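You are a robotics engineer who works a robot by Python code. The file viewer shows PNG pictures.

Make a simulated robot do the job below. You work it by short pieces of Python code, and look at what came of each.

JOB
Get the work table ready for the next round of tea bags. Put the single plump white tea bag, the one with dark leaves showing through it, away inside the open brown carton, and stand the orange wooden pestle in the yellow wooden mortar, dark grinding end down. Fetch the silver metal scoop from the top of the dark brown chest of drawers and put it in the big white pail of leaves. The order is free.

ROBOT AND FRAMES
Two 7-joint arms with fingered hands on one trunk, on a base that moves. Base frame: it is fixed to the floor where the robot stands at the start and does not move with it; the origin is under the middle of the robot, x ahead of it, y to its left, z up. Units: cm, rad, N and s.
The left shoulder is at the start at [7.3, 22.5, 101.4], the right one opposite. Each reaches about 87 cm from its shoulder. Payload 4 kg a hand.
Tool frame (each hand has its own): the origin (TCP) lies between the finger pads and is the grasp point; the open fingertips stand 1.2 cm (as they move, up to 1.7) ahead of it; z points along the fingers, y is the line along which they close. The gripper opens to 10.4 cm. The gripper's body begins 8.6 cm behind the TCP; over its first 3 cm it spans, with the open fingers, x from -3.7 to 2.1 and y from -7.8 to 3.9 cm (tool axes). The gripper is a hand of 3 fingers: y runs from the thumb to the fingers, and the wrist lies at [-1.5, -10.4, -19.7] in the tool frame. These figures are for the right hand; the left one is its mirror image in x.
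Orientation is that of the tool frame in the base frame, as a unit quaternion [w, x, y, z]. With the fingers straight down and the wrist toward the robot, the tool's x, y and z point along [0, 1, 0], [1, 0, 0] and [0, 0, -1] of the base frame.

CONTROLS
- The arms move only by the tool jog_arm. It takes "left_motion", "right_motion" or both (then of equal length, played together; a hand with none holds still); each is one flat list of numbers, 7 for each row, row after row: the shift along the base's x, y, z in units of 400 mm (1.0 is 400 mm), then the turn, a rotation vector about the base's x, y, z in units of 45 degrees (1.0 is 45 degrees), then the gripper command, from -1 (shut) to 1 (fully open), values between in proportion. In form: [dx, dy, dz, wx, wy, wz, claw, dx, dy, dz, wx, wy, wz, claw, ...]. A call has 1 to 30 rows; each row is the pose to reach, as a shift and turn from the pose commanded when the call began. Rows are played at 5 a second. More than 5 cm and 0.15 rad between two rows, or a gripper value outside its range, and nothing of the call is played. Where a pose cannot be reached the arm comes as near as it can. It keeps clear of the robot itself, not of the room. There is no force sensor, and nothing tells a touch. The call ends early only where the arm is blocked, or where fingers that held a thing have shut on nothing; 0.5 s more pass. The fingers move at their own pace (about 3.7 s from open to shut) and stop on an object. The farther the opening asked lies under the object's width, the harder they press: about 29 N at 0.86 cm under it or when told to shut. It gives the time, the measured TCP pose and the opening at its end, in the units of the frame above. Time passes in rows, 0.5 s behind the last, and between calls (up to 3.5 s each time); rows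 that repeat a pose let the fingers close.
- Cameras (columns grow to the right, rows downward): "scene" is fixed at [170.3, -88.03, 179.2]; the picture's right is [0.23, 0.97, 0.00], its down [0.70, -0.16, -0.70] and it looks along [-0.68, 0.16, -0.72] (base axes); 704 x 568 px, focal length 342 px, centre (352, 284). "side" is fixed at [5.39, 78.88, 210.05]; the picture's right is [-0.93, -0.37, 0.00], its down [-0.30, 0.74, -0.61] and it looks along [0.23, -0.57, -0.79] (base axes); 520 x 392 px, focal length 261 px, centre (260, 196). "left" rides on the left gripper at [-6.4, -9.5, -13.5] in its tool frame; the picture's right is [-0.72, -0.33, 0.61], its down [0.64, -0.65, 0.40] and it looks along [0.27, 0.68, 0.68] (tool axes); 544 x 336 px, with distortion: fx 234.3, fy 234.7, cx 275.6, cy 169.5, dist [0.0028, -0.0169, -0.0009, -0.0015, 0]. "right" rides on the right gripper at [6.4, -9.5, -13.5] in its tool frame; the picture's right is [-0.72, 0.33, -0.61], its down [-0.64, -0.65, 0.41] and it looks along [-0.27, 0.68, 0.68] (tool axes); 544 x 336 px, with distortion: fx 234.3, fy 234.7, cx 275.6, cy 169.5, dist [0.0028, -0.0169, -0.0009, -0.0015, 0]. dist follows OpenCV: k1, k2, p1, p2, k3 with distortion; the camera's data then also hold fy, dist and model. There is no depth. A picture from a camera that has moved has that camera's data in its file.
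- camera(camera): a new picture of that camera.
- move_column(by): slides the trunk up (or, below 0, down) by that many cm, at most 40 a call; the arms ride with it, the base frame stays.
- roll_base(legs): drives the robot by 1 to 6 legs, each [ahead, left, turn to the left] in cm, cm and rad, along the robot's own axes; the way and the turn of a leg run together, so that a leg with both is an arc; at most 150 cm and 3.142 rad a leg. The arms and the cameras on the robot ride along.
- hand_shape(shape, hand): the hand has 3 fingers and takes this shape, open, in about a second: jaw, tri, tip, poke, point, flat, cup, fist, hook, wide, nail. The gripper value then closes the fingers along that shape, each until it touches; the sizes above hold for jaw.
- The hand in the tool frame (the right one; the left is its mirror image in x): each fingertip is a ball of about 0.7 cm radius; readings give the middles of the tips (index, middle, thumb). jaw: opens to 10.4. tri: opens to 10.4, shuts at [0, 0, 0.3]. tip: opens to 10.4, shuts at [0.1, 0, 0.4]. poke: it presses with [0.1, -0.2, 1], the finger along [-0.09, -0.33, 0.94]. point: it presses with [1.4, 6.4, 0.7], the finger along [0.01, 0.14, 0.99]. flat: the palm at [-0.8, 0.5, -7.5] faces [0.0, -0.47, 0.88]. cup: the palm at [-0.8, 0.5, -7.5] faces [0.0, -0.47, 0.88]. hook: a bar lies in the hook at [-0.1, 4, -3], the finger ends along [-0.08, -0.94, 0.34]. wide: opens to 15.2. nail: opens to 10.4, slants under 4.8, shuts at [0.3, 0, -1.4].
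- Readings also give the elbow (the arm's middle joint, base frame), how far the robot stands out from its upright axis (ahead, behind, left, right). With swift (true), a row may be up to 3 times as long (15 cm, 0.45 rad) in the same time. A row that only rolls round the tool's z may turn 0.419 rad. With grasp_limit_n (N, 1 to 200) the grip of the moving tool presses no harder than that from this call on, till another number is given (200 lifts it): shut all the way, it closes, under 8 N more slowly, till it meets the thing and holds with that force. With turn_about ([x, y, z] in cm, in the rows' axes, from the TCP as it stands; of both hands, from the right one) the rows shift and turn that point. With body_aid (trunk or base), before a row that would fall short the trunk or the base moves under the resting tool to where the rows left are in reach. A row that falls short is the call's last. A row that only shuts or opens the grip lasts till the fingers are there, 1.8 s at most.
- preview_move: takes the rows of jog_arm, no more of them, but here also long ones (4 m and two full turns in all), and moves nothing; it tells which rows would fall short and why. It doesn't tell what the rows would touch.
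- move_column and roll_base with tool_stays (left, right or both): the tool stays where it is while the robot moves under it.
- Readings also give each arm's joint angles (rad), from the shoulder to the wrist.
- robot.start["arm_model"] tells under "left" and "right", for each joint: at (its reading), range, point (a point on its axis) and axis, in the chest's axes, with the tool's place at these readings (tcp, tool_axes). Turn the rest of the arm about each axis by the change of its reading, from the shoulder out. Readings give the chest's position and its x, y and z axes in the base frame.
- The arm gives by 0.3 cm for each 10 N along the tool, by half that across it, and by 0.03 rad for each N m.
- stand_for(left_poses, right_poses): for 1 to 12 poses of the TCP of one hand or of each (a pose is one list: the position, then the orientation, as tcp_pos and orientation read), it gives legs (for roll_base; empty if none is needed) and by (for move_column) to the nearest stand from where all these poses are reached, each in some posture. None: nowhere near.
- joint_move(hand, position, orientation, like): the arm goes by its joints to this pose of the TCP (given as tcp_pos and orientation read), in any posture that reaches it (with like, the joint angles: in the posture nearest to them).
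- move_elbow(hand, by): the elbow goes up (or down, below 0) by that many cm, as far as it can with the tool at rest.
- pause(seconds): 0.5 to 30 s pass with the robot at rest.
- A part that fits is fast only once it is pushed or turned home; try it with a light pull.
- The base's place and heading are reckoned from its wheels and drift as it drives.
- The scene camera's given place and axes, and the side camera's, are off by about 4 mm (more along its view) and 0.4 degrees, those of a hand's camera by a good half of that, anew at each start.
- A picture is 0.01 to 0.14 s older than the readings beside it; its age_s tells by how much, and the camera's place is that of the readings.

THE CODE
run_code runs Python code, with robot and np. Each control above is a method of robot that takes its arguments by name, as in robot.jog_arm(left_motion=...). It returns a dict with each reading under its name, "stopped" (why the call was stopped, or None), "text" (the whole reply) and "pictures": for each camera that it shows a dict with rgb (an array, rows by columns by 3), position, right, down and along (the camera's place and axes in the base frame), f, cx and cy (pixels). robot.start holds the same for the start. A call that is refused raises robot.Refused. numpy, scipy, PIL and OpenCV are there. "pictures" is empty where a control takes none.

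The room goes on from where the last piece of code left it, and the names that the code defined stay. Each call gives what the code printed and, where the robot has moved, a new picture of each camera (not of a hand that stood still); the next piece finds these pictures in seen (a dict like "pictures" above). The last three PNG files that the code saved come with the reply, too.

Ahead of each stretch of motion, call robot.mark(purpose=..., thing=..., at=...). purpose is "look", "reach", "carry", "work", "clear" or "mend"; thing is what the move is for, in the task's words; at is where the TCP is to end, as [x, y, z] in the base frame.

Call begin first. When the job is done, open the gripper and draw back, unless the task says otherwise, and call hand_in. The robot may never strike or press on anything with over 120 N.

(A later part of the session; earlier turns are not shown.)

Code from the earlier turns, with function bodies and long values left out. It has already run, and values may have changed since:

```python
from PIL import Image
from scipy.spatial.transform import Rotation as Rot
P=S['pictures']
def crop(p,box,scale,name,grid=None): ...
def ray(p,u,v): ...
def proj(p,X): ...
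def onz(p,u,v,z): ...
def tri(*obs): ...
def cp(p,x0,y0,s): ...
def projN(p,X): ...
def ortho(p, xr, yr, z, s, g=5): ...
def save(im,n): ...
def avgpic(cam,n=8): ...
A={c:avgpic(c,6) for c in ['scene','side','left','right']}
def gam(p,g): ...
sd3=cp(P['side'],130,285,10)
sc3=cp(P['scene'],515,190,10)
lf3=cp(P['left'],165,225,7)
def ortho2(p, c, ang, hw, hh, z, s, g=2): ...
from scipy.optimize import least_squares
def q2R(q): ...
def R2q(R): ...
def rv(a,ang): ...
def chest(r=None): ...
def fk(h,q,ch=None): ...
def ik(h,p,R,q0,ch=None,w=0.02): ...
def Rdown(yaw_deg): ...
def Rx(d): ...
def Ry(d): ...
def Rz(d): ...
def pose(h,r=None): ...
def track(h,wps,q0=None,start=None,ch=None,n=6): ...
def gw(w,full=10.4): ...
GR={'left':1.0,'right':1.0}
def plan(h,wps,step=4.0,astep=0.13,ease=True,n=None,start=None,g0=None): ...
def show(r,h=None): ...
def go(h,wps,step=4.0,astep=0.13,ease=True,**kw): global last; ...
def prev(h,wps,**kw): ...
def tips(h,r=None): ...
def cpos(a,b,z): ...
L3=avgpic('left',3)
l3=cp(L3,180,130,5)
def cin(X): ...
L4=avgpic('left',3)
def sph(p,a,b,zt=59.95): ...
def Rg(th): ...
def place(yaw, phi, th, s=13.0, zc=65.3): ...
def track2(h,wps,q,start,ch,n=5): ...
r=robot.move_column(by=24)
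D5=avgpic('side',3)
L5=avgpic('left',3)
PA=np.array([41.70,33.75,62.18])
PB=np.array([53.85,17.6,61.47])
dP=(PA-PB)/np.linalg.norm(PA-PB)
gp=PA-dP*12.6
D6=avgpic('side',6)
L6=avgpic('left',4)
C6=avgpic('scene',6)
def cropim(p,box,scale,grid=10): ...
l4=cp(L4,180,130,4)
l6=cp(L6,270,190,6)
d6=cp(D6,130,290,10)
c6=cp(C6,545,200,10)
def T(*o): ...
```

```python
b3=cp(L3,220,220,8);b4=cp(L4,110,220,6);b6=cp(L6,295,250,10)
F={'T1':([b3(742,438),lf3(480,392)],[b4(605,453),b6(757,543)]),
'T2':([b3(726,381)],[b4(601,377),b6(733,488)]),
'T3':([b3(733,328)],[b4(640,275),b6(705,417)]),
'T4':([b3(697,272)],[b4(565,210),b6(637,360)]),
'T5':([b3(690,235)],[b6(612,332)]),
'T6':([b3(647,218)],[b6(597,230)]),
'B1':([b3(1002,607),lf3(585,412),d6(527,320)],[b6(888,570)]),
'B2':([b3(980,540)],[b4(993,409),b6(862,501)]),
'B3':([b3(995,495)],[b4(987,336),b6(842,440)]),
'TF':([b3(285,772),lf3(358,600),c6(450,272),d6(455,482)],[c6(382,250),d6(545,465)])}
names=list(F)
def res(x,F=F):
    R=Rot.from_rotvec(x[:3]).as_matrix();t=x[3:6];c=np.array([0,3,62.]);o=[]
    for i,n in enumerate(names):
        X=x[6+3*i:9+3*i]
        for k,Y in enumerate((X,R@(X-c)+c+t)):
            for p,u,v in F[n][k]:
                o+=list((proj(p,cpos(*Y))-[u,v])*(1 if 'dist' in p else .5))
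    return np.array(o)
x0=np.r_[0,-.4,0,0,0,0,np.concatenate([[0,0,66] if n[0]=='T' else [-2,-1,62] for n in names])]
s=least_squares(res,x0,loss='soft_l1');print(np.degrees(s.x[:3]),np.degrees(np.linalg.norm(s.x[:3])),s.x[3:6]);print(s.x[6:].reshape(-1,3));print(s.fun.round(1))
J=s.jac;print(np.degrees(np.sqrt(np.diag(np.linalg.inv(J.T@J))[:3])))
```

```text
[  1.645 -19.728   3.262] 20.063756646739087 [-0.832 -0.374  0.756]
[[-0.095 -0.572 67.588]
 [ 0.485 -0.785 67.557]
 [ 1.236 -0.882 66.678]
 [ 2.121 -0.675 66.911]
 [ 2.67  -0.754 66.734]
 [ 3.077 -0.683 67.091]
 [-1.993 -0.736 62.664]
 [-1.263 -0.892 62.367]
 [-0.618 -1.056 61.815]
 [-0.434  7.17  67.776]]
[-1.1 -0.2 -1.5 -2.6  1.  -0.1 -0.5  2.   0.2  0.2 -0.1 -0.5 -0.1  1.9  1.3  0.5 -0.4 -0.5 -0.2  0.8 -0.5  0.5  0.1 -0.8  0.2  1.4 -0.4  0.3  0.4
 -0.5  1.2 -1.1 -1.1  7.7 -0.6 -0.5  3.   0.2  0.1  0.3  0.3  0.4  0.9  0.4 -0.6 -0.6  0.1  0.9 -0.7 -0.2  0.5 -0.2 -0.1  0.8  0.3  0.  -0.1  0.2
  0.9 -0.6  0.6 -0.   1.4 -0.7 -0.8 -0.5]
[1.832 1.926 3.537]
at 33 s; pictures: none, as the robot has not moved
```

```python
def res2(x,skip=()):
    c=np.array([0,3,62.]);o=[]
    for i,n in enumerate(names):
        X=x[12+3*i:15+3*i]
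        for k in (0,1):
            for p,u,v in F[n][k]:
                if k==0:Y=X
                else:
                    j=6 if p is L4 else 0
                    Y=Rot.from_rotvec(x[j:j+3]).as_matrix()@(X-c)+c+x[j+3:j+6]
                o+=list((proj(p,cpos(*Y))-[u,v])*(1 if 'dist' in p else .5)*(0.01 if n in skip else 1))
    return np.array(o)
for skip in ((),('T6',)):
    s2=least_squares(res2,np.r_[s.x[:6],s.x],args=(skip,),loss='soft_l1')
    for j in (0,6):print(np.degrees(s2.x[j:j+3]),np.degrees(np.linalg.norm(s2.x[j:j+3])),s2.x[j+3:j+6])
    print(s2.x[12:].reshape(-1,3).T);print(s2.fun.round(1))
    J=s2.jac;print(np.degrees(np.sqrt(np.diag(np.linalg.pinv(J.T@J))[:3])))
```

```text
[ 11.226 -39.021  -2.116] 40.65841497860168 [ 0.276  0.304 -0.471]
[-23.548 -20.432   4.51 ] 31.500838064457618 [-0.761 -1.698 -0.247]
[[ 0.427  1.092  1.789  2.88   3.384  3.979 -2.26  -1.449 -0.892 -0.426]
 [ 0.08  -0.041 -0.233  0.026 -0.003  0.15  -1.053 -1.216 -1.461  7.172]
 [66.197 65.956 65.209 65.383 65.196 65.306 63.634 63.229 62.912 67.788]]
[-1.1 -0.4  0.4 -0.8  0.4  0.1  0.1  0.4  0.2  0.3 -0.2 -0.2 -0.1  0.2  1.5  0.8 -0.6  0.  -0.4 -0.7 -0.8 -0.1  0.2  0.1  0.5 -0.3 -0.7  0.7  0.7
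 -1.4  1.  -1.1 -1.1  6.1 -0.7  0.2  1.4 -0.7  0.1 -0.3  0.2 -0.1  0.8  0.1 -0.3  0.1 -0.4 -0.2 -0.7 -0.4  0.4 -0.1  0.2  0.6  0.2 -0.  -0.2  0.2
  0.9 -0.6  0.6 -0.   0.2  0.4 -0.  -0.3]
[4.757 8.996 5.25 ]
[ 11.029 -35.428   3.107] 37.23515108611408 [-0.027  0.481 -0.643]
[-20.184 -20.41    4.099] 28.99624722261812 [-0.612 -1.393 -0.376]
[[ 0.326  0.981  1.67   2.733  3.221  4.035 -2.266 -1.476 -0.915 -0.395]
 [-0.032 -0.189 -0.426 -0.193 -0.234 -0.179 -1.038 -1.242 -1.522  7.225]
 [66.436 66.227 65.498 65.692 65.562 65.321 63.666 63.321 63.034 67.722]]
[-1.1 -0.3  0.1 -1.1  0.4  0.1  0.1  0.3  0.4  0.3 -0.2 -0.2 -0.2  0.2  1.9  0.5 -0.5  0.1 -0.5 -0.4 -0.3 -0.4  0.2  0.   0.1  0.3 -0.3  0.3  0.3
 -0.5  0.  -0.  -0.   0.  -0.9  0.4  1.3 -0.6  0.1 -0.3  0.3 -0.4  0.8  0.2 -0.3  0.  -0.3 -0.1 -0.6 -0.6  0.4 -0.   0.1  0.6  0.2 -0.1 -0.1  0.3
  0.9 -0.6  0.6  0.1 -0.   0.3  0.2 -0.3]
[4.972 8.43  4.749]
at 33 s; pictures: none, as the robot has not moved
```

```python
crop(gam(L3,1.0),(270,100,480,336),5,'a.png',10)
crop(gam(L6,1.0),(300,140,510,336),5,'b.png',10)
crop(gam(A['left'],2.0),(170,240,290,336),10,'c.png',10)
print(T(c6(450,272),d6(455,482)),T(c6(382,250),d6(545,465)))
```

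```text
(array([-0.278,  6.857, 67.1  ]), [0.58, 0.58]) (array([-4.097,  6.745, 66.67 ]), [0.18, 0.18])
at 33 s; pictures: a.png, b.png, c.png
```

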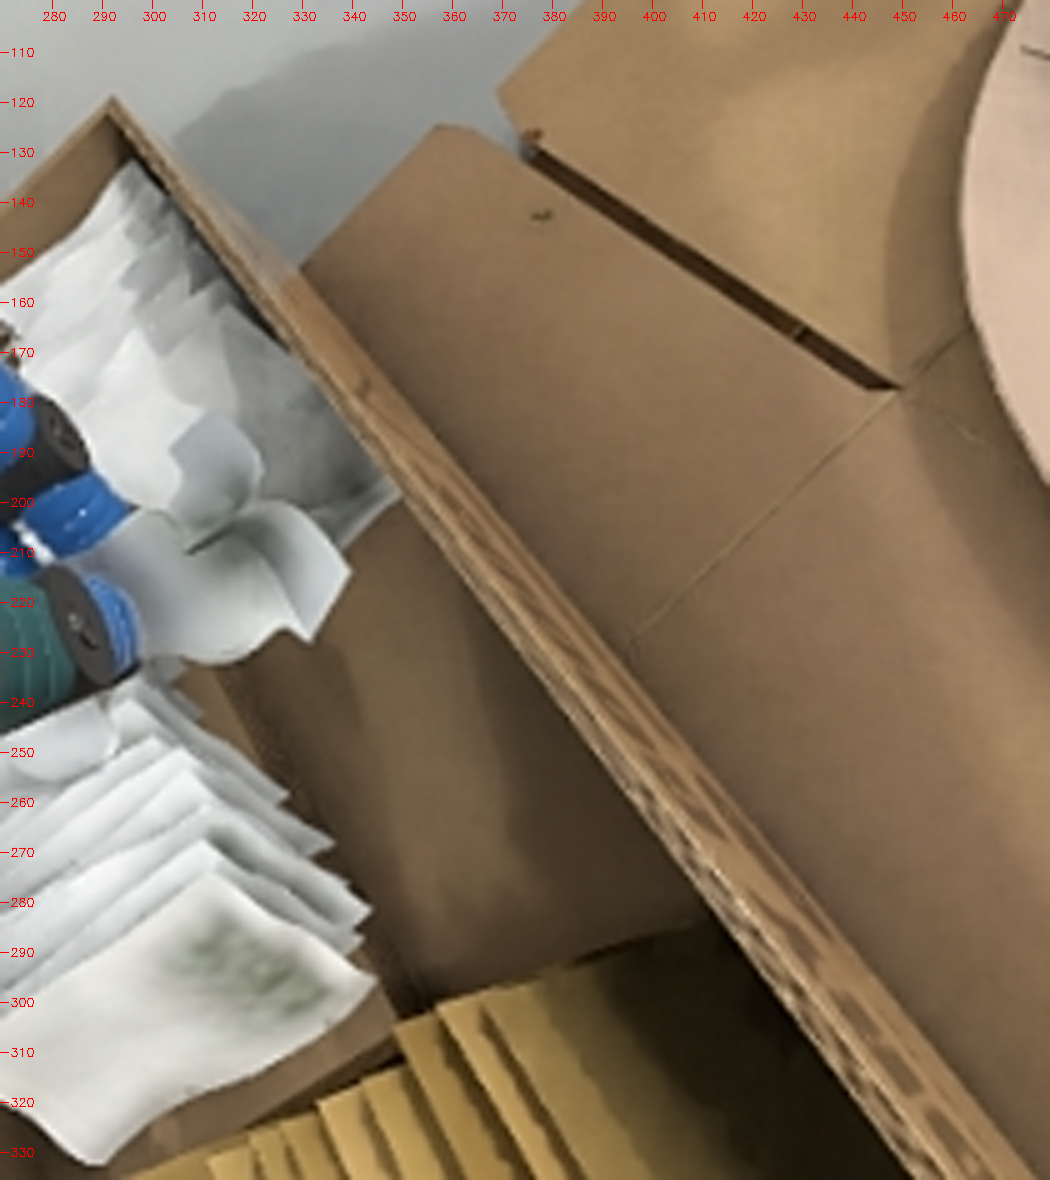

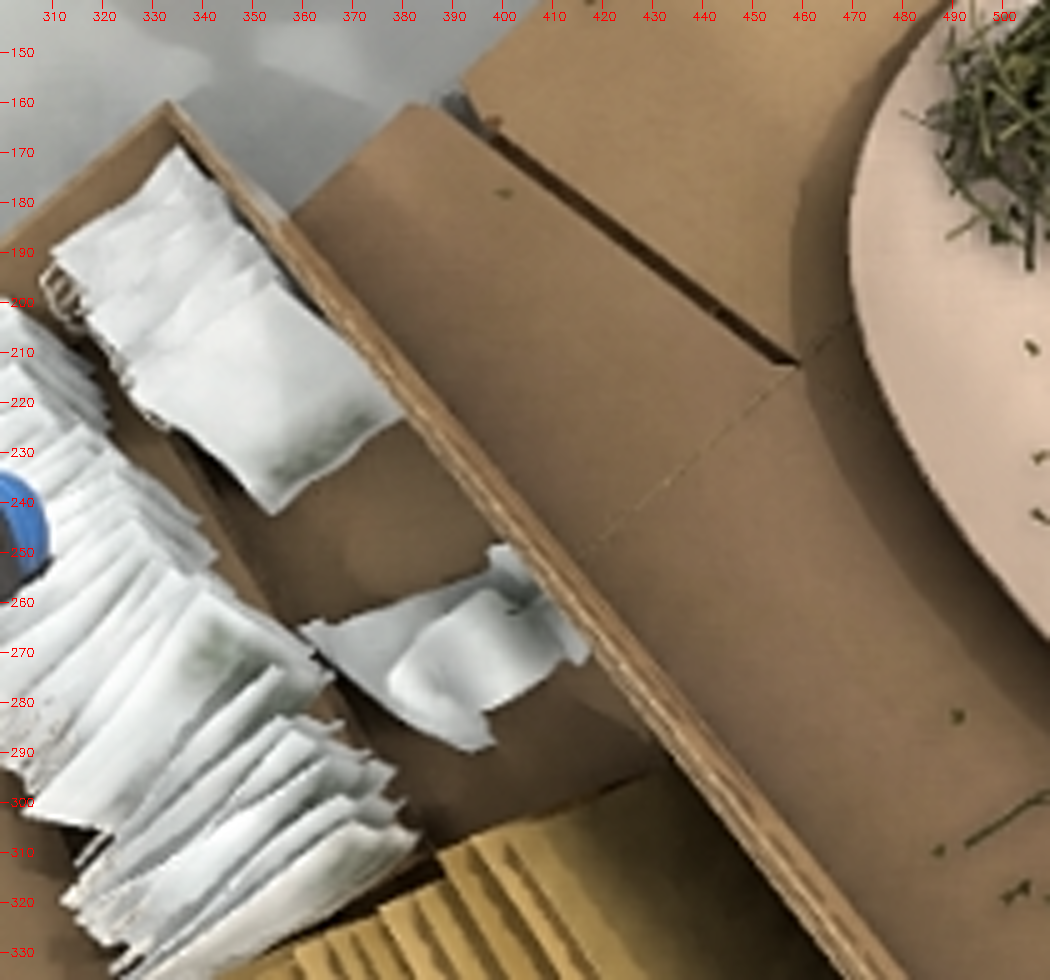

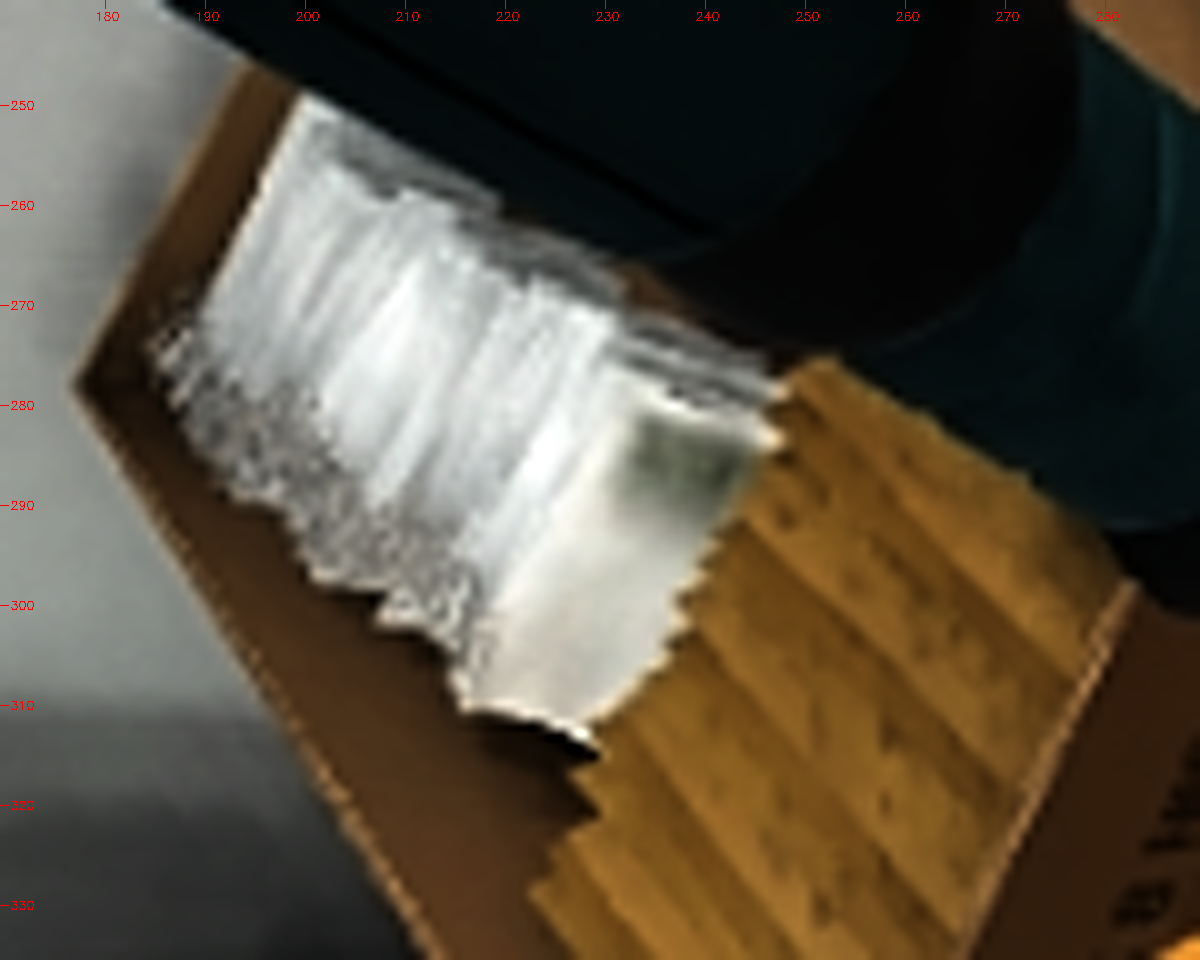

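```python
L0=P['left'];e3=cp(L3,270,100,5);e6=cp(L6,300,140,5);e0=cp(L0,170,240,10)
SD=P['side'];SC=P['scene'];d6=cp(SD,130,290,10);c6=cp(SC,545,200,10)
ST=[[e3(112,96),e6(167,100),sd3(130,235),sc3(990,612)],
[e3(133,160),e6(177,147)],[e3(541,215),e6(503,193)],[e3(903,388),e6(802,365)],
[e3(395,1025),e6(437,850)],[e3(437,1004),e6(466,837)],[e3(317,1102),e6(378,906)],[e3(359,1081),e6(409,892)],
[e0(73,385),sd3(85,620),sc3(1120,455)],[e0(527,890),sc3(685,325),sd3(538,520)],[e0(1132,580),sd3(765,130),sc3(362,330)]]
F={'T1':([b3(742,438),e0(625,392),d6(455,318)],[b6(757,543)]),
'T2':([b3(726,381),e0(612,368)],[b6(733,488)]),
'T3':([b3(733,328)],[b6(705,417)]),
'T4':([b3(697,272)],[b6(637,360)]),
'T5':([b3(690,235)],[b6(612,332)]),
'B1':([b3(1002,607),d6(527,320)],[b6(888,570)]),
'B2':([b3(980,540)],[b6(862,501)]),
'B3':([b3(995,495)],[b6(842,440)]),
'TF':([b3(285,772),e0(462,710),c6(450,272),d6(455,482)],[c6(382,250),d6(545,465)]),
'TG':([b3(197,513),e0(376,624)],[b6(172,705)]),
'TL':([b3(282,700),e0(450,672)],[b6(272,845)]),
'BF':([b3(560,905),d6(527,486)],[])}
names=list(F);cams=[L0,L3,L6,SD,SC]
def adj(p,d):
    q=dict(p);R=Rot.from_rotvec(d[:3]).as_matrix();q['position']=p['position']+d[3:]
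    for k in('right','down','along'):q[k]=R@p[k]
    return q
def res3(x,skip=(),verbose=False):
    c=np.array([0,3,62.]);o=[];R=Rot.from_rotvec(x[:3]).as_matrix();t=x[3:6]
    cs={id(p):adj(p,x[6+6*i:12+6*i]) for i,p in enumerate(cams)}
    for i in range(5): o+=list(x[6+6*i:12+6*i]/np.array([.005]*3+[.3]*3)*.5)
    k0=36
    for i,ob in enumerate(ST):
        for p,u,v in ob:o+=list(np.array(projN(cs[id(p)],x[k0:k0+3]))-[u,v])
        k0+=3
    for n in names:
        X=x[k0:k0+3];k0+=3;oo=[]
        for k,Y in enumerate((X,R@(X-c)+c+t)):
            for p,u,v in F[n][k]: oo+=list((np.array(projN(cs[id(p)],cpos(*Y)))-[u,v])*(.01 if (n in skip and k) else 1))
        if verbose:print(n,X,R@(X-c)+c+t,np.round(oo,1))
        o+=oo
    return np.array(o)
x0=np.r_[0,-.4,0,0,0,0,np.zeros(30),np.concatenate([tri(*ob)[0] for ob in ST]),np.concatenate([cin(onz(*F[n][0][0],67 if n[0]=='T' else 62.5)) for n in names])]
for skip in ((),('TG','TL'),('TF',)):
    s3=least_squares(res3,x0,args=(skip,),loss='soft_l1',x_scale='jac')
    print(skip,np.degrees(s3.x[:3]),np.degrees(np.linalg.norm(s3.x[:3])),s3.x[3:6]);res3(s3.x,skip,True)
    J=s3.jac;print('sd',.5*np.degrees(np.sqrt(np.diag(np.linalg.pinv(J.T@J))[:3])))
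```

```text
() [  3.011 -19.978   5.07 ] 20.830207634093377 [-0.819  0.138 -0.548]
T1 [ 0.017 -0.533 67.281] [-2.254 -0.728 66.287] [-0.1 -0.1  0.3  0.2  0.5 -0.9 -0.1 -0. ]
T2 [ 0.639 -0.749 67.424] [-1.699 -0.903 66.626] [ 0.  -0.3  0.2  0.2 -0.   0.2]
T3 [ 1.358 -0.877 66.811] [-0.807 -0.934 66.293] [ 0.2 -0.2 -0.2  0.3]
T4 [ 2.324 -0.63  66.601] [ 0.145 -0.6   66.437] [-0.  0.  0. -0.]
T5 [ 2.789 -0.695 66.585] [ 0.592 -0.628 66.579] [-0.4  0.5  0.4 -0.7]
B1 [-1.994 -0.71  62.561] [-2.52  -0.745 61.16 ] [-0.2  0.3 -0.4 -0.1  0.2 -0.3]
B2 [-1.179 -0.953 62.616] [-1.753 -0.927 61.483] [ 0.2 -0.2 -0.2  0.3]
B3 [-0.593 -1.129 61.744] [-0.892 -0.998 60.859] [ 0.1 -0.1 -0.1  0.2]
TF [-0.338  7.173 67.778] [-3.491  6.878 66.91 ] [-0.1 -0.1 -0.2  0.7 -0.   0.   0.3 -0.7 -0.2  1.2 -1.6 -0.4]
TG [ 2.692  6.624 68.848] [-0.965  6.495 68.935] [ 0.2  0.4 -0.1 -1.5 -0.5  0.1]
TL [ 0.54   7.007 67.642] [-2.608  6.789 67.077] [ 0.  -0.6  0.   1.3  0.3  0.2]
BF [-2.243  7.153 62.806] [-3.589  7.042 61.588] [ 0.   0.1 -0.5  0. ]
sd [1.401 2.533 1.296]
('TG', 'TL') [  3.763 -19.885   8.239] 21.85042973914365 [-1.091  0.055  0.034]
T1 [ 0.011 -0.531 67.3  ] [-2.316 -0.901 66.872] [-0.2  0.   0.3  0.1  0.4 -0.9 -0.  -0.1]
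T2 [ 0.614 -0.772 67.487] [-1.781 -1.078 67.245] [-0.  -0.1  0.2  0.1 -0.   0.1]
T3 [ 1.309 -0.95  66.957] [-0.931 -1.116 66.98 ] [ 0.2 -0.2 -0.2  0.3]
T4 [ 2.261 -0.737 66.775] [-0.016 -0.767 67.144] [ 0.1 -0.2 -0.1  0.2]
T5 [ 2.713 -0.814 66.778] [ 0.414 -0.786 67.299] [-0.2  0.3  0.2 -0.4]
B1 [-1.988 -0.686 62.52 ] [-2.556 -0.888 61.695] [-0.2  0.4 -0.5  0.   0.3 -0.5]
B2 [-1.192 -0.973 62.677] [-1.824 -1.082 62.103] [ 0.1 -0.2 -0.1  0.2]
B3 [-0.623 -1.185 61.877] [-0.995 -1.147 61.54 ] [ 0.2 -0.2 -0.2  0.3]
TF [-0.277  7.316 67.628] [-3.883  6.783 67.391] [-0.1 -0.1 -0.1  1.   0.1  0.3  0.2 -0.3 -0.5  0.4 -1.1 -1. ]
TG [ 3.146  7.316 68.114] [-0.861  7.182 69.022] [-0.1  0.   0.2 -0.1 -0.1  0. ]
TL [ 0.275  6.579 68.177] [-3.442  6.077 68.066] [ 0.2 -0.  -0.4  0.1  0.   0.1]
BF [-2.254  7.153 62.83 ] [-4.095  6.793 62.203] [ 0.1  0.1 -0.5  0. ]
sd [1.63  2.55  1.655]
('TF',) [  3.016 -20.466   5.149] 21.31834035088382 [-0.664  0.268 -1.071]
T1 [ 0.012 -0.558 67.379] [-2.173 -0.632 65.839] [-0.1 -0.   0.3  0.2  0.2 -0.9 -0.1 -0. ]
T2 [ 0.64  -0.77  67.513] [-1.613 -0.803 66.178] [ 0.  -0.3  0.2  0.2 -0.   0.2]
T3 [ 1.36  -0.901 66.9  ] [-0.716 -0.835 65.852] [ 0.2 -0.2 -0.2  0.3]
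T4 [ 2.332 -0.649 66.674] [ 0.245 -0.493 65.991] [ 0. -0. -0.  0.]
T5 [ 2.799 -0.713 66.653] [ 0.695 -0.519 66.134] [-0.4  0.4  0.4 -0.7]
B1 [-2.02 -0.77 62.77] [-2.45  -0.692 60.806] [-0.2  0.4 -0.7 -0.2  0.2 -0.4]
B2 [-1.204 -1.014 62.827] [-1.685 -0.875 61.136] [ 0.2 -0.2 -0.2  0.3]
B3 [-0.621 -1.191 61.96 ] [-0.823 -0.947 60.524] [ 0.1 -0.1 -0.1  0.2]
TF [-0.347  7.113 67.884] [-3.427  6.936 66.458] [ 0.  -0.1 -0.2  0.5  0.   0.5  0.1 -0.7 -0.   0.  -0.   0. ]
TG [ 2.73   6.682 68.856] [-0.852  6.684 68.434] [ 0.1  0.4 -0.  -1.4 -0.4  0. ]
TL [ 0.553  7.046 67.679] [-2.51   6.953 66.58 ] [-0.1 -0.5  0.1  1.4  0.4  0. ]
BF [-2.25   7.114 62.916] [-3.48   7.121 61.141] [ 0.1  0.1 -0.7  0. ]
sd [1.441 2.627 1.436]
at 33 s; pictures: none, as the robot has not moved
```

```python
gp=PA-dP*13.2
Rp=Rdown(37)@Ry(8)
tcp_g=gp-Rp[:,2]*0.2-Rp[:,0]*0.1
print(tcp_g)
robot.mark(purpose='reach',thing='orange wooden pestle',at=[float(x) for x in tcp_g])
W=[([54,42,78],Rdown(34)@Ry(4),gw(6)),(tcp_g+[0,0,7.0],Rp,gw(6.6))]
prev('left',W)
r=go('left',W)
L7=avgpic('left',3)
save(np.hstack([ortho2(p,gp[:2],np.radians(127),6,17,61.8,28,1) for p in (A['left'],L7)]),'a.png')
```

```text
[49.707 23.107 61.901]
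13 rows
every row is in reach
left fingertips at the last pose, as now bent (base frame): [[52.0, 24.1, 68.4], [51.0, 25.5, 68.6], [47.6, 21.5, 68.6]]
13 rows
stopped: None t 37.0
  left_tcp_pos [49.57, 22.93, 68.91]
  left_orientation [-0.062, 0.447, 0.892, 0.03]
  left_width 6.55
  left_shape jaw
  left_fingertips [[-0.62, 3.92, 0.39], [1.07, 4.07, 0.4], [-0.04, -4.16, 0.28]]
  left_joint angles [0.209, 0.431, -0.693, 1.513, -0.197, -1.384, 1.377]
  left_elbow [16.5, 34.06, 96.9]
  robot x, y, heading [-0.29, 0.1, 0.0]
  chest position [0.18, 0.11, 125.38]
at 37 s; pictures: scene, left, side, a.png
```

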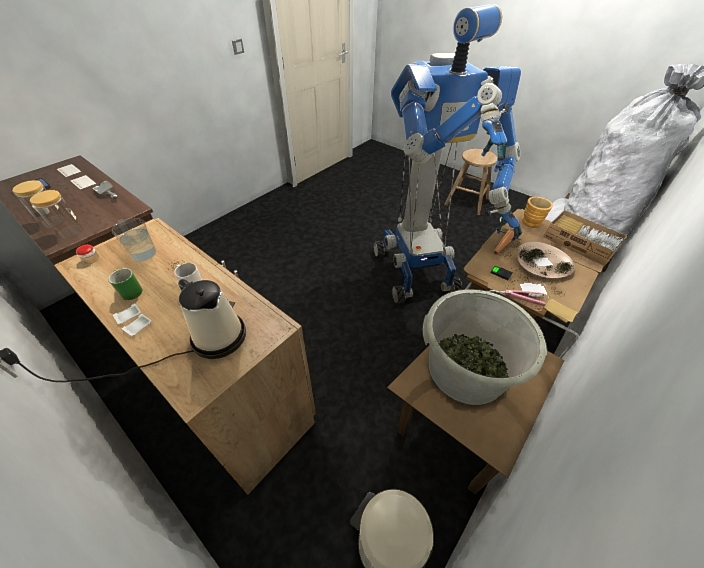

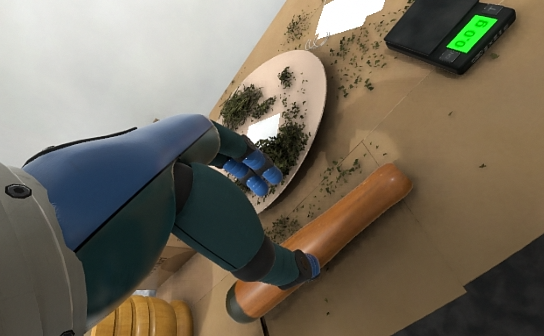

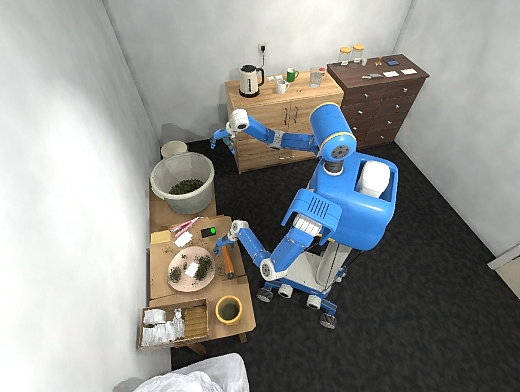

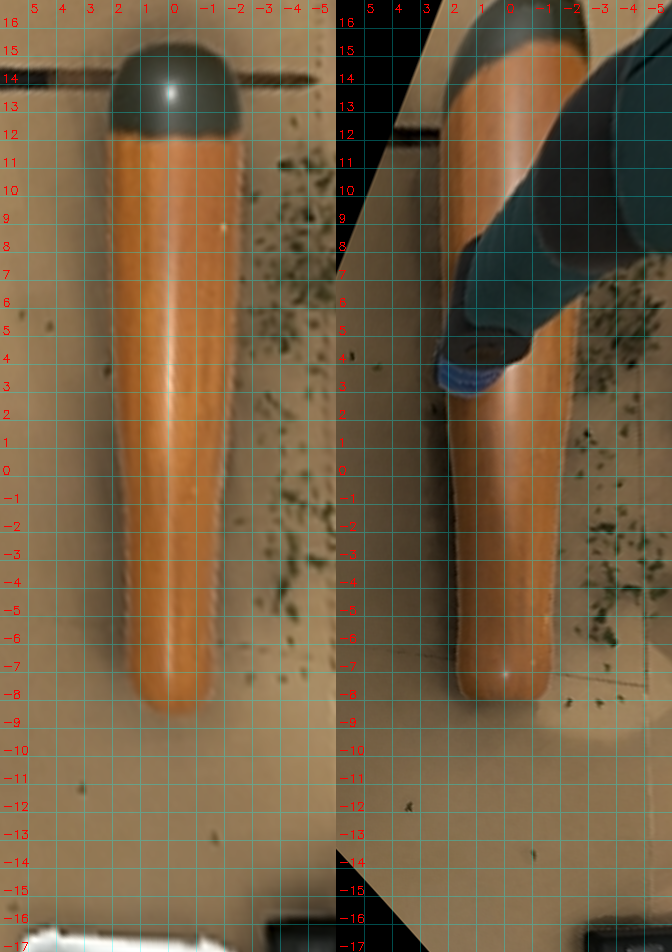

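```python
rows,pp,rr,gg=plan('left',[(tcp_g+[0,0,-0.1],Rp,gw(5.6))],step=2.6)
rows+=rows[-7:-1]+[-1.0]
r=robot.jog_arm(left_motion=rows,grasp_limit_n=26);last=r;GR['left']=-1;show(r,'left')
L8=avgpic('left',2)
Rgr=pose('left')[1];pgr=pose('left')[0]
d_t=Rgr.T@dP;A_t=Rgr.T@(PA-pgr);print(d_t,A_t)
```

```text
stopped: None t 40.1
  left_tcp_pos [49.69, 23.24, 61.7]
  left_orientation [-0.064, 0.442, 0.894, 0.032]
  left_width 1.28
  left_shape jaw
  left_fingertips [[-0.51, 0.54, 0.11], [1.09, 0.66, -0.03], [-0.03, -0.34, -0.23]]
  left_joint angles [0.243, 0.335, -0.719, 1.204, -0.272, -1.189, 1.47]
  left_elbow [17.78, 30.43, 95.99]
  robot x, y, heading [-0.29, 0.1, 0.0]
  chest position [0.19, 0.1, 125.38]
[0.994 0.007 0.108] [13.136  0.032  1.41 ]
at 40 s; pictures: scene, left, side
```

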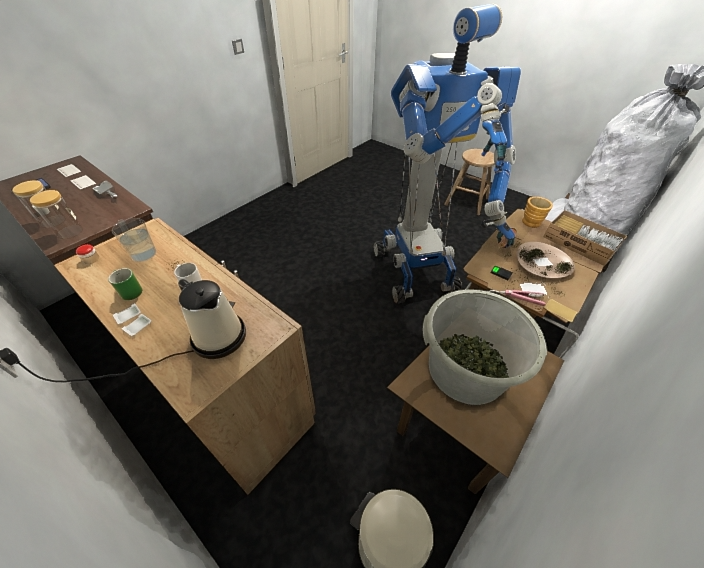

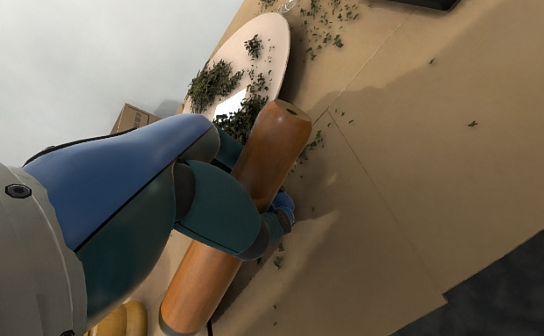

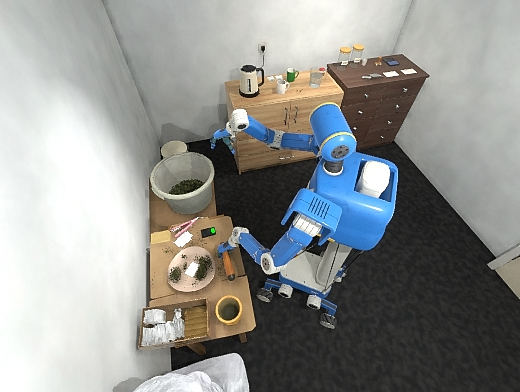

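```python
L8=avgpic('left',4);R8=avgpic('right',4);C8=avgpic('scene',4);D8=avgpic('side',4)
crop(gam(L8,.65),(130,80,340,336),4,'a.png',10)
save(np.hstack([cropim(gam(C8,.8),(480,205,535,260),12),cropim(gam(D8,.8),(203,230,258,285),12)]),'b.png')
crop(gam(R8,.7),(0,150,130,300),5,'c.png',10)
print(robot.preview_move(left_motion=[0,0,0,0,0,0,-1])['text'])
```

```text
every row is in reach
left fingertips at the last pose, as now bent (base frame): [[50.5, 23.2, 61.6], [49.7, 24.5, 61.9], [49.6, 23.0, 62.0]]
at 40 s; pictures: scene, side, a.png, b.png, c.png
```

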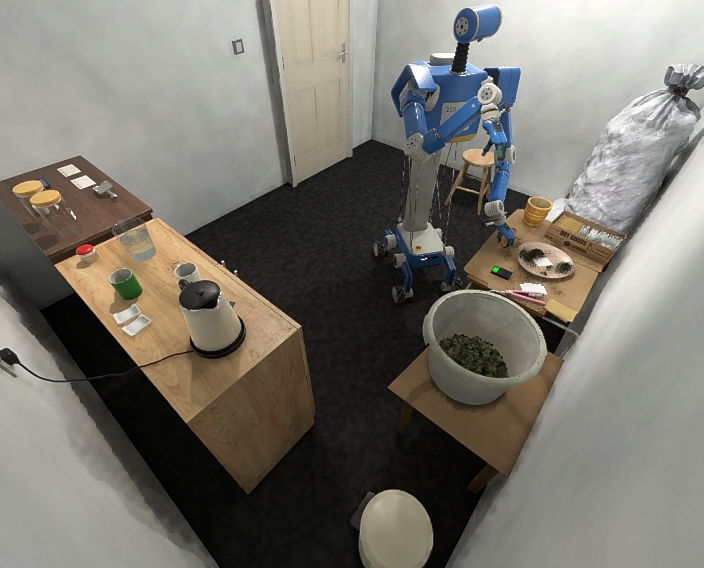

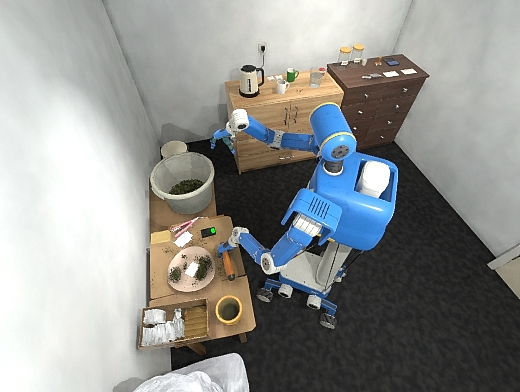

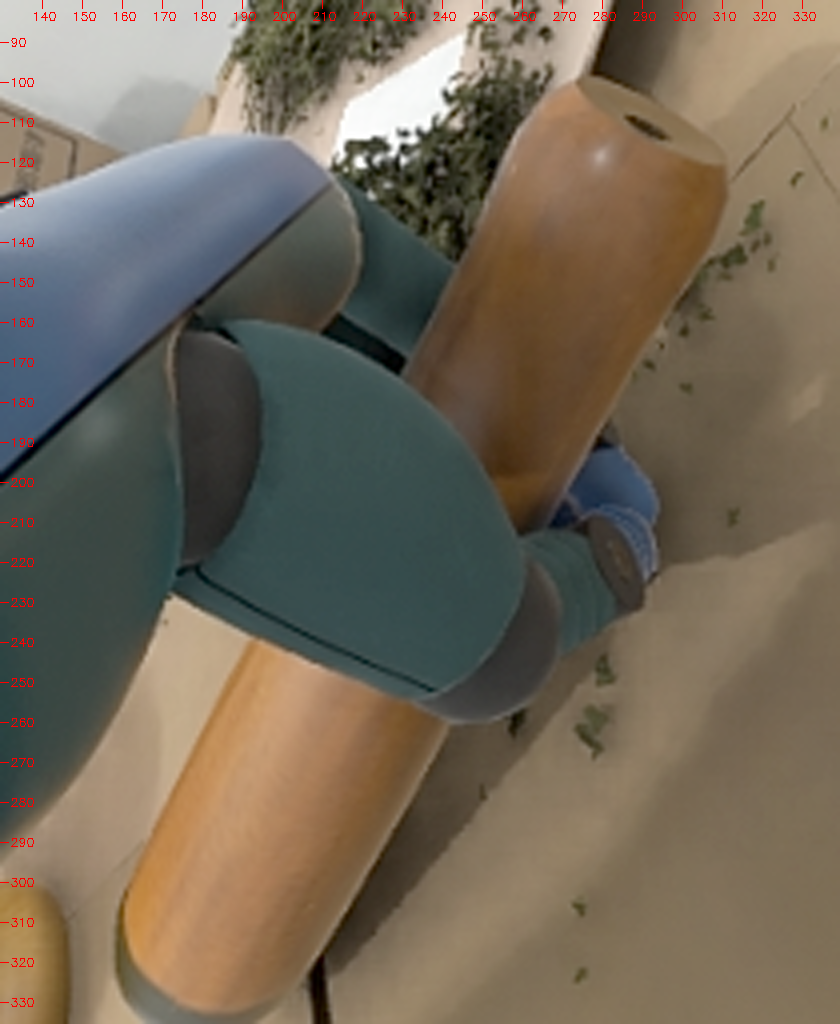

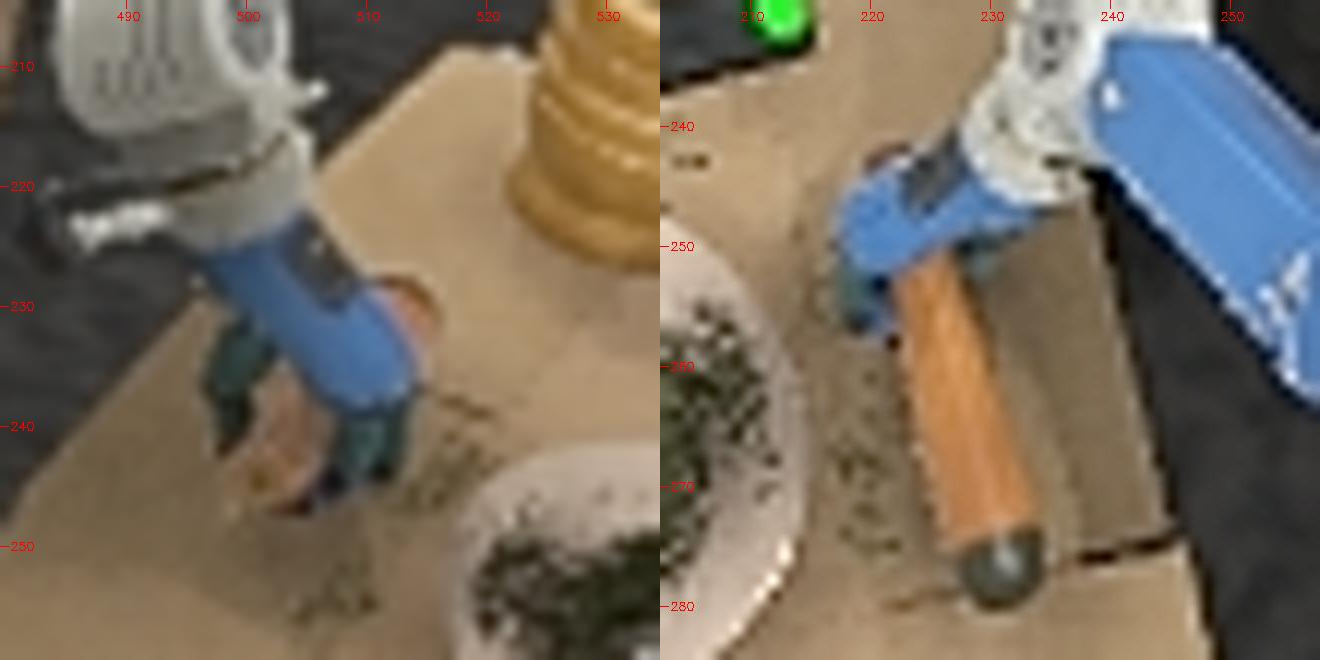

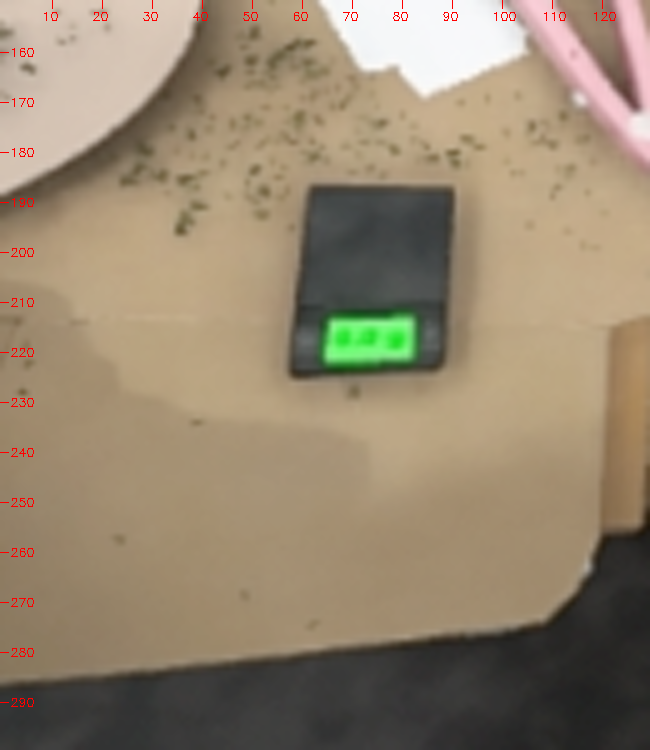

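```python
l8=cp(L8,130,80,4);c8=cp(C8,480,205,12);d8=cp(D8,203,230,12)
E,e=tri(l8(647,127),c8(258,480));print('end',E,e,Rgr.T@(E-pgr))
prof_s=np.array([0,1.2,4.2,7,9.7,12,13.2,14.8,17,19,20.3]);prof_r=np.array([2.25,2.27,2.2,2.13,2.03,1.87,1.75,1.62,1.52,1.5,1.52])
def fit_pestle(sil,pts,A0,d0):
    ss=np.linspace(0,20.3,120);rr=np.interp(ss,prof_s,prof_r)
    def f(x):
        a=x[:3];d=x[3:]/np.linalg.norm(x[3:]);C=a-ss[:,None]*d;o=[np.linalg.norm(x[3:])-1]
        for p,u,v in sil:
            oo,dd=ray(p,u,v);o.append((np.linalg.norm(np.cross(C-oo,dd),axis=1)-rr).min())
        for (p,u,v),s,w in pts:
            oo,dd=ray(p,u,v);o+=list(w*np.cross(a-s*d-oo,dd))
        return np.array(o)
    s=least_squares(f,np.r_[A0,d0]);print(s.fun.round(2));return s.x[:3],s.x[3:]/np.linalg.norm(s.x[3:])
a8,dd8=fit_pestle([l8(*q) for q in [(505,155),(462,252),(405,372),(250,645),(190,765),(135,875),(720,220),(650,340),(565,498),(440,735),(380,850),(322,950)]],[(l8(647,127),21.2,1),(c8(258,480),21.2,.2),(d8(343,568),0,.2)],PA,dP)
print(a8,dd8);A_t=Rgr.T@(a8-pgr);d_t=Rgr.T@dd8;print(A_t,d_t,A_t-d_t*A_t[0]/d_t[0])
```

```text
end [54.  18.  66.9] [0.35, 0.35] [-5.969  0.247 -6.115]
[ 0.   -0.   -0.01 -0.04 -0.04 -0.03  0.04 -0.05 -0.03  0.03 -0.09  0.01  0.04  0.    0.    0.01 -0.11 -0.01  0.11 -0.03 -0.06  0.01]
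[40.999 34.394 62.23 ] [-0.623  0.75  -0.221]
[14.07  -0.133  1.494] [ 0.933 -0.04   0.357] [ 0.     0.471 -3.895]
at 40 s; pictures: none, as the robot has not moved
```

```python
robot.mark(purpose='mend',thing='orange wooden pestle',at=[48.2,25.2,62.3])
rows=[]
for w in np.linspace(1.3,5.0,8): rows+=[0,0,0,0,0,0,gw(w)]
r=robot.jog_arm(left_motion=rows);last=r;GR['left']=gw(5.0);show(r,'left')
```

```text
stopped: None t 43.5
  left_tcp_pos [49.69, 23.24, 61.73]
  left_orientation [-0.064, 0.442, 0.894, 0.033]
  left_width 4.79
  left_shape jaw
  left_fingertips [[-0.55, 3.16, 0.44], [1.11, 3.17, 0.44], [-0.01, -3.29, 0.28]]
  left_joint angles [0.243, 0.335, -0.721, 1.204, -0.272, -1.189, 1.47]
  left_elbow [17.19, 30.67, 95.82]
  robot x, y, heading [-0.29, 0.1, 0.0]
  chest position [0.18, 0.1, 125.38]
at 44 s; pictures: scene, left, side
```

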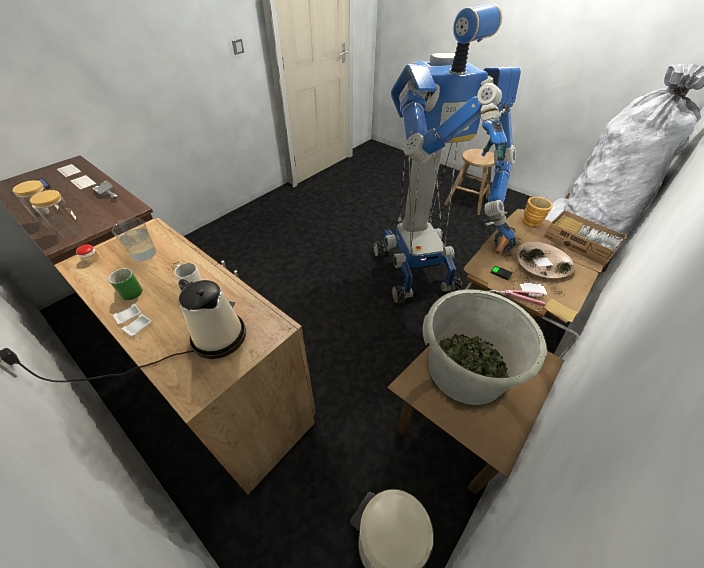

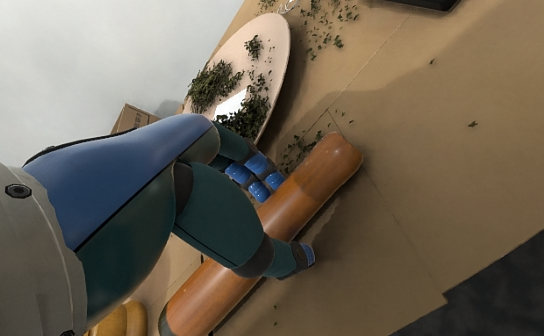

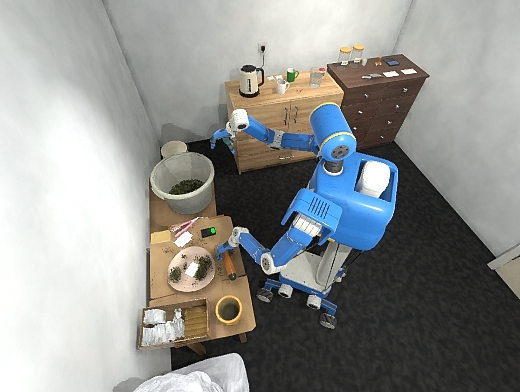

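```python
L9=avgpic('left',4)
crop(gam(L9,.65),(145,120,375,336),5,'a.png',10)
```

```text
at 48 s; pictures: a.png
```

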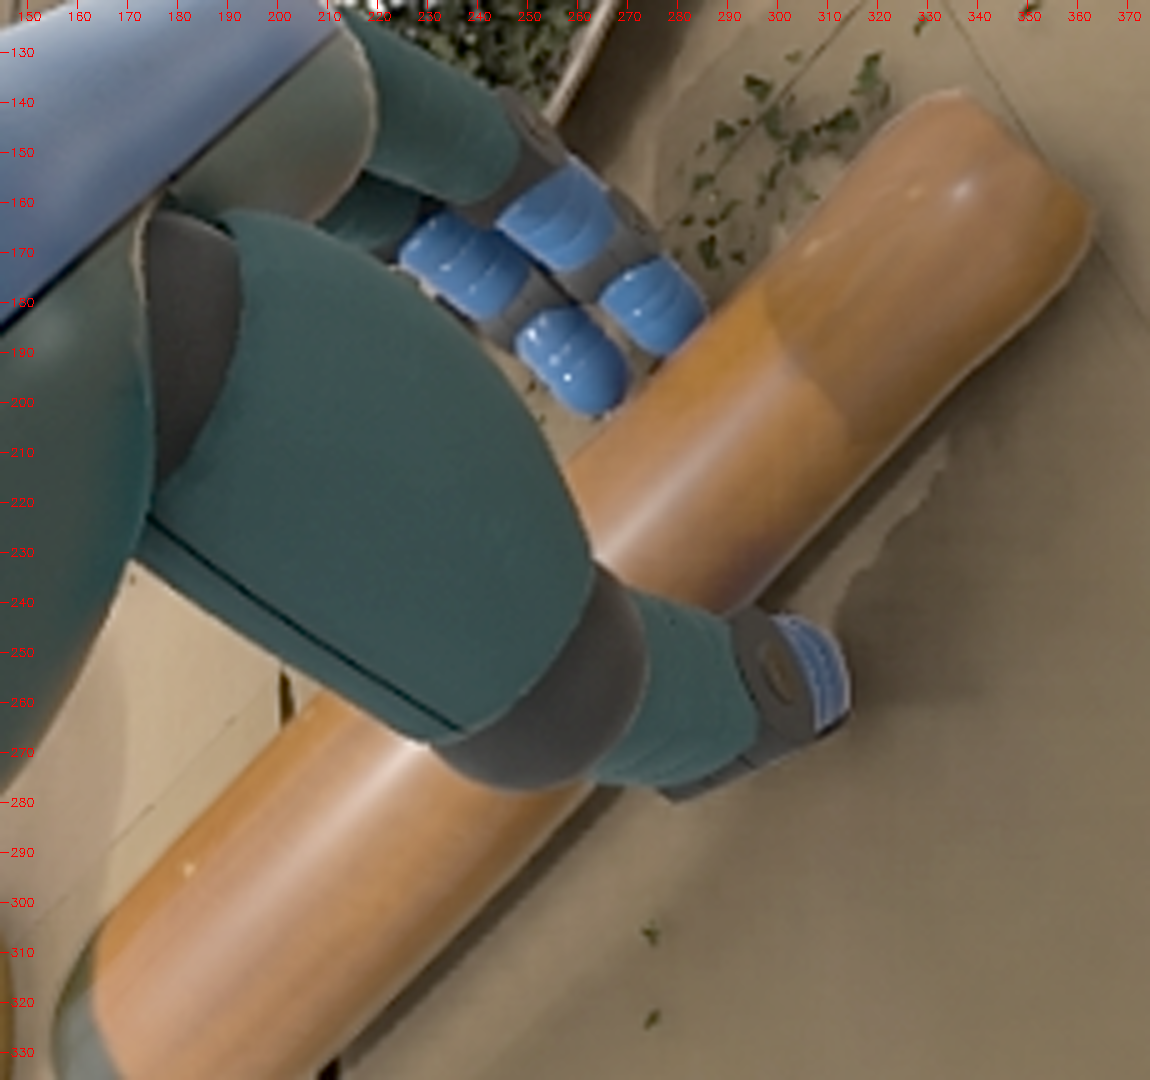

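```python
l9=cp(L9,145,120,5)
a9,d9=fit_pestle([l9(*q) for q in [(860,150),(755,274),(570,457),(322,696),(200,820),(110,920),(1060,285),(950,390),(760,597),(590,790),(450,935),(330,1062)]],[(l9(1030,152),21.2,1)],PA,dP)
print(a9,d9,np.degrees(np.arctan2(d9[1],d9[0]))-90)
p,R=pose('left');A_t=R.T@(a9-p);d_t=R.T@d9;print(A_t,d_t,A_t-d_t*A_t[0]/d_t[0])
print([(proj(L9,t)-[145,120]+.5)*5 for t in tips('left')])
print(a9-d9*12)
```

```text
[-0.    0.06 -0.01 -0.03 -0.03  0.02  0.   -0.01 -0.02  0.01 -0.03 -0.03  0.04 -0.04  0.05  0.  ]
[40.096 34.011 62.464] [-0.656  0.754  0.033] 41.02908293736209
[14.34  -1.084  1.337] [ 0.992 -0.064  0.11 ] [ 0.    -0.164 -0.258]
[array([673.633, 328.08 ]), array([603.616, 387.732]), array([802.146, 693.247])]
[47.969 24.964 62.066]
at 48 s; pictures: none, as the robot has not moved
```

```python
a9c=a9+[0.06,0.15,-0.22]
gp=a9c-d9*11.7
Rp=Rdown(41)@Ry(6)
tcp_g=gp-Rp[:,2]*0.42-Rp[:,0]*0.1;print(tcp_g)
rows,pp,rr,gg=plan('left',[(tcp_g,Rp,gw(5.0))],step=1.5)
for w in (4.6,4.2): rows+=rows[-7:-1]+[gw(w)]
rows+=rows[-7:-1]+[-1.0]
r=robot.jog_arm(left_motion=rows,grasp_limit_n=7.5);last=r;GR['left']=-1;show(r,'left')
L10=avgpic('left',3);crop(gam(L10,.65),(145,120,375,336),5,'a.png',10)
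```

```text
[47.926 25.232 62.263]
stopped: None t 53.7
  left_tcp_pos [48.04, 25.23, 62.31]
  left_orientation [-0.048, 0.414, 0.909, 0.022]
  left_width 3.4
  left_shape jaw
  left_fingertips [[-0.59, 2.28, 0.3], [1.08, 2.58, 0.3], [-0.02, -2.38, 0.28]]
  left_joint angles [0.18, 0.396, -0.703, 1.304, -0.257, -1.204, 1.522]
  left_elbow [15.57, 32.5, 95.69]
  robot x, y, heading [-0.29, 0.1, 0.0]
  chest position [0.17, 0.11, 125.38]
at 54 s; pictures: scene, left, side, a.png
```

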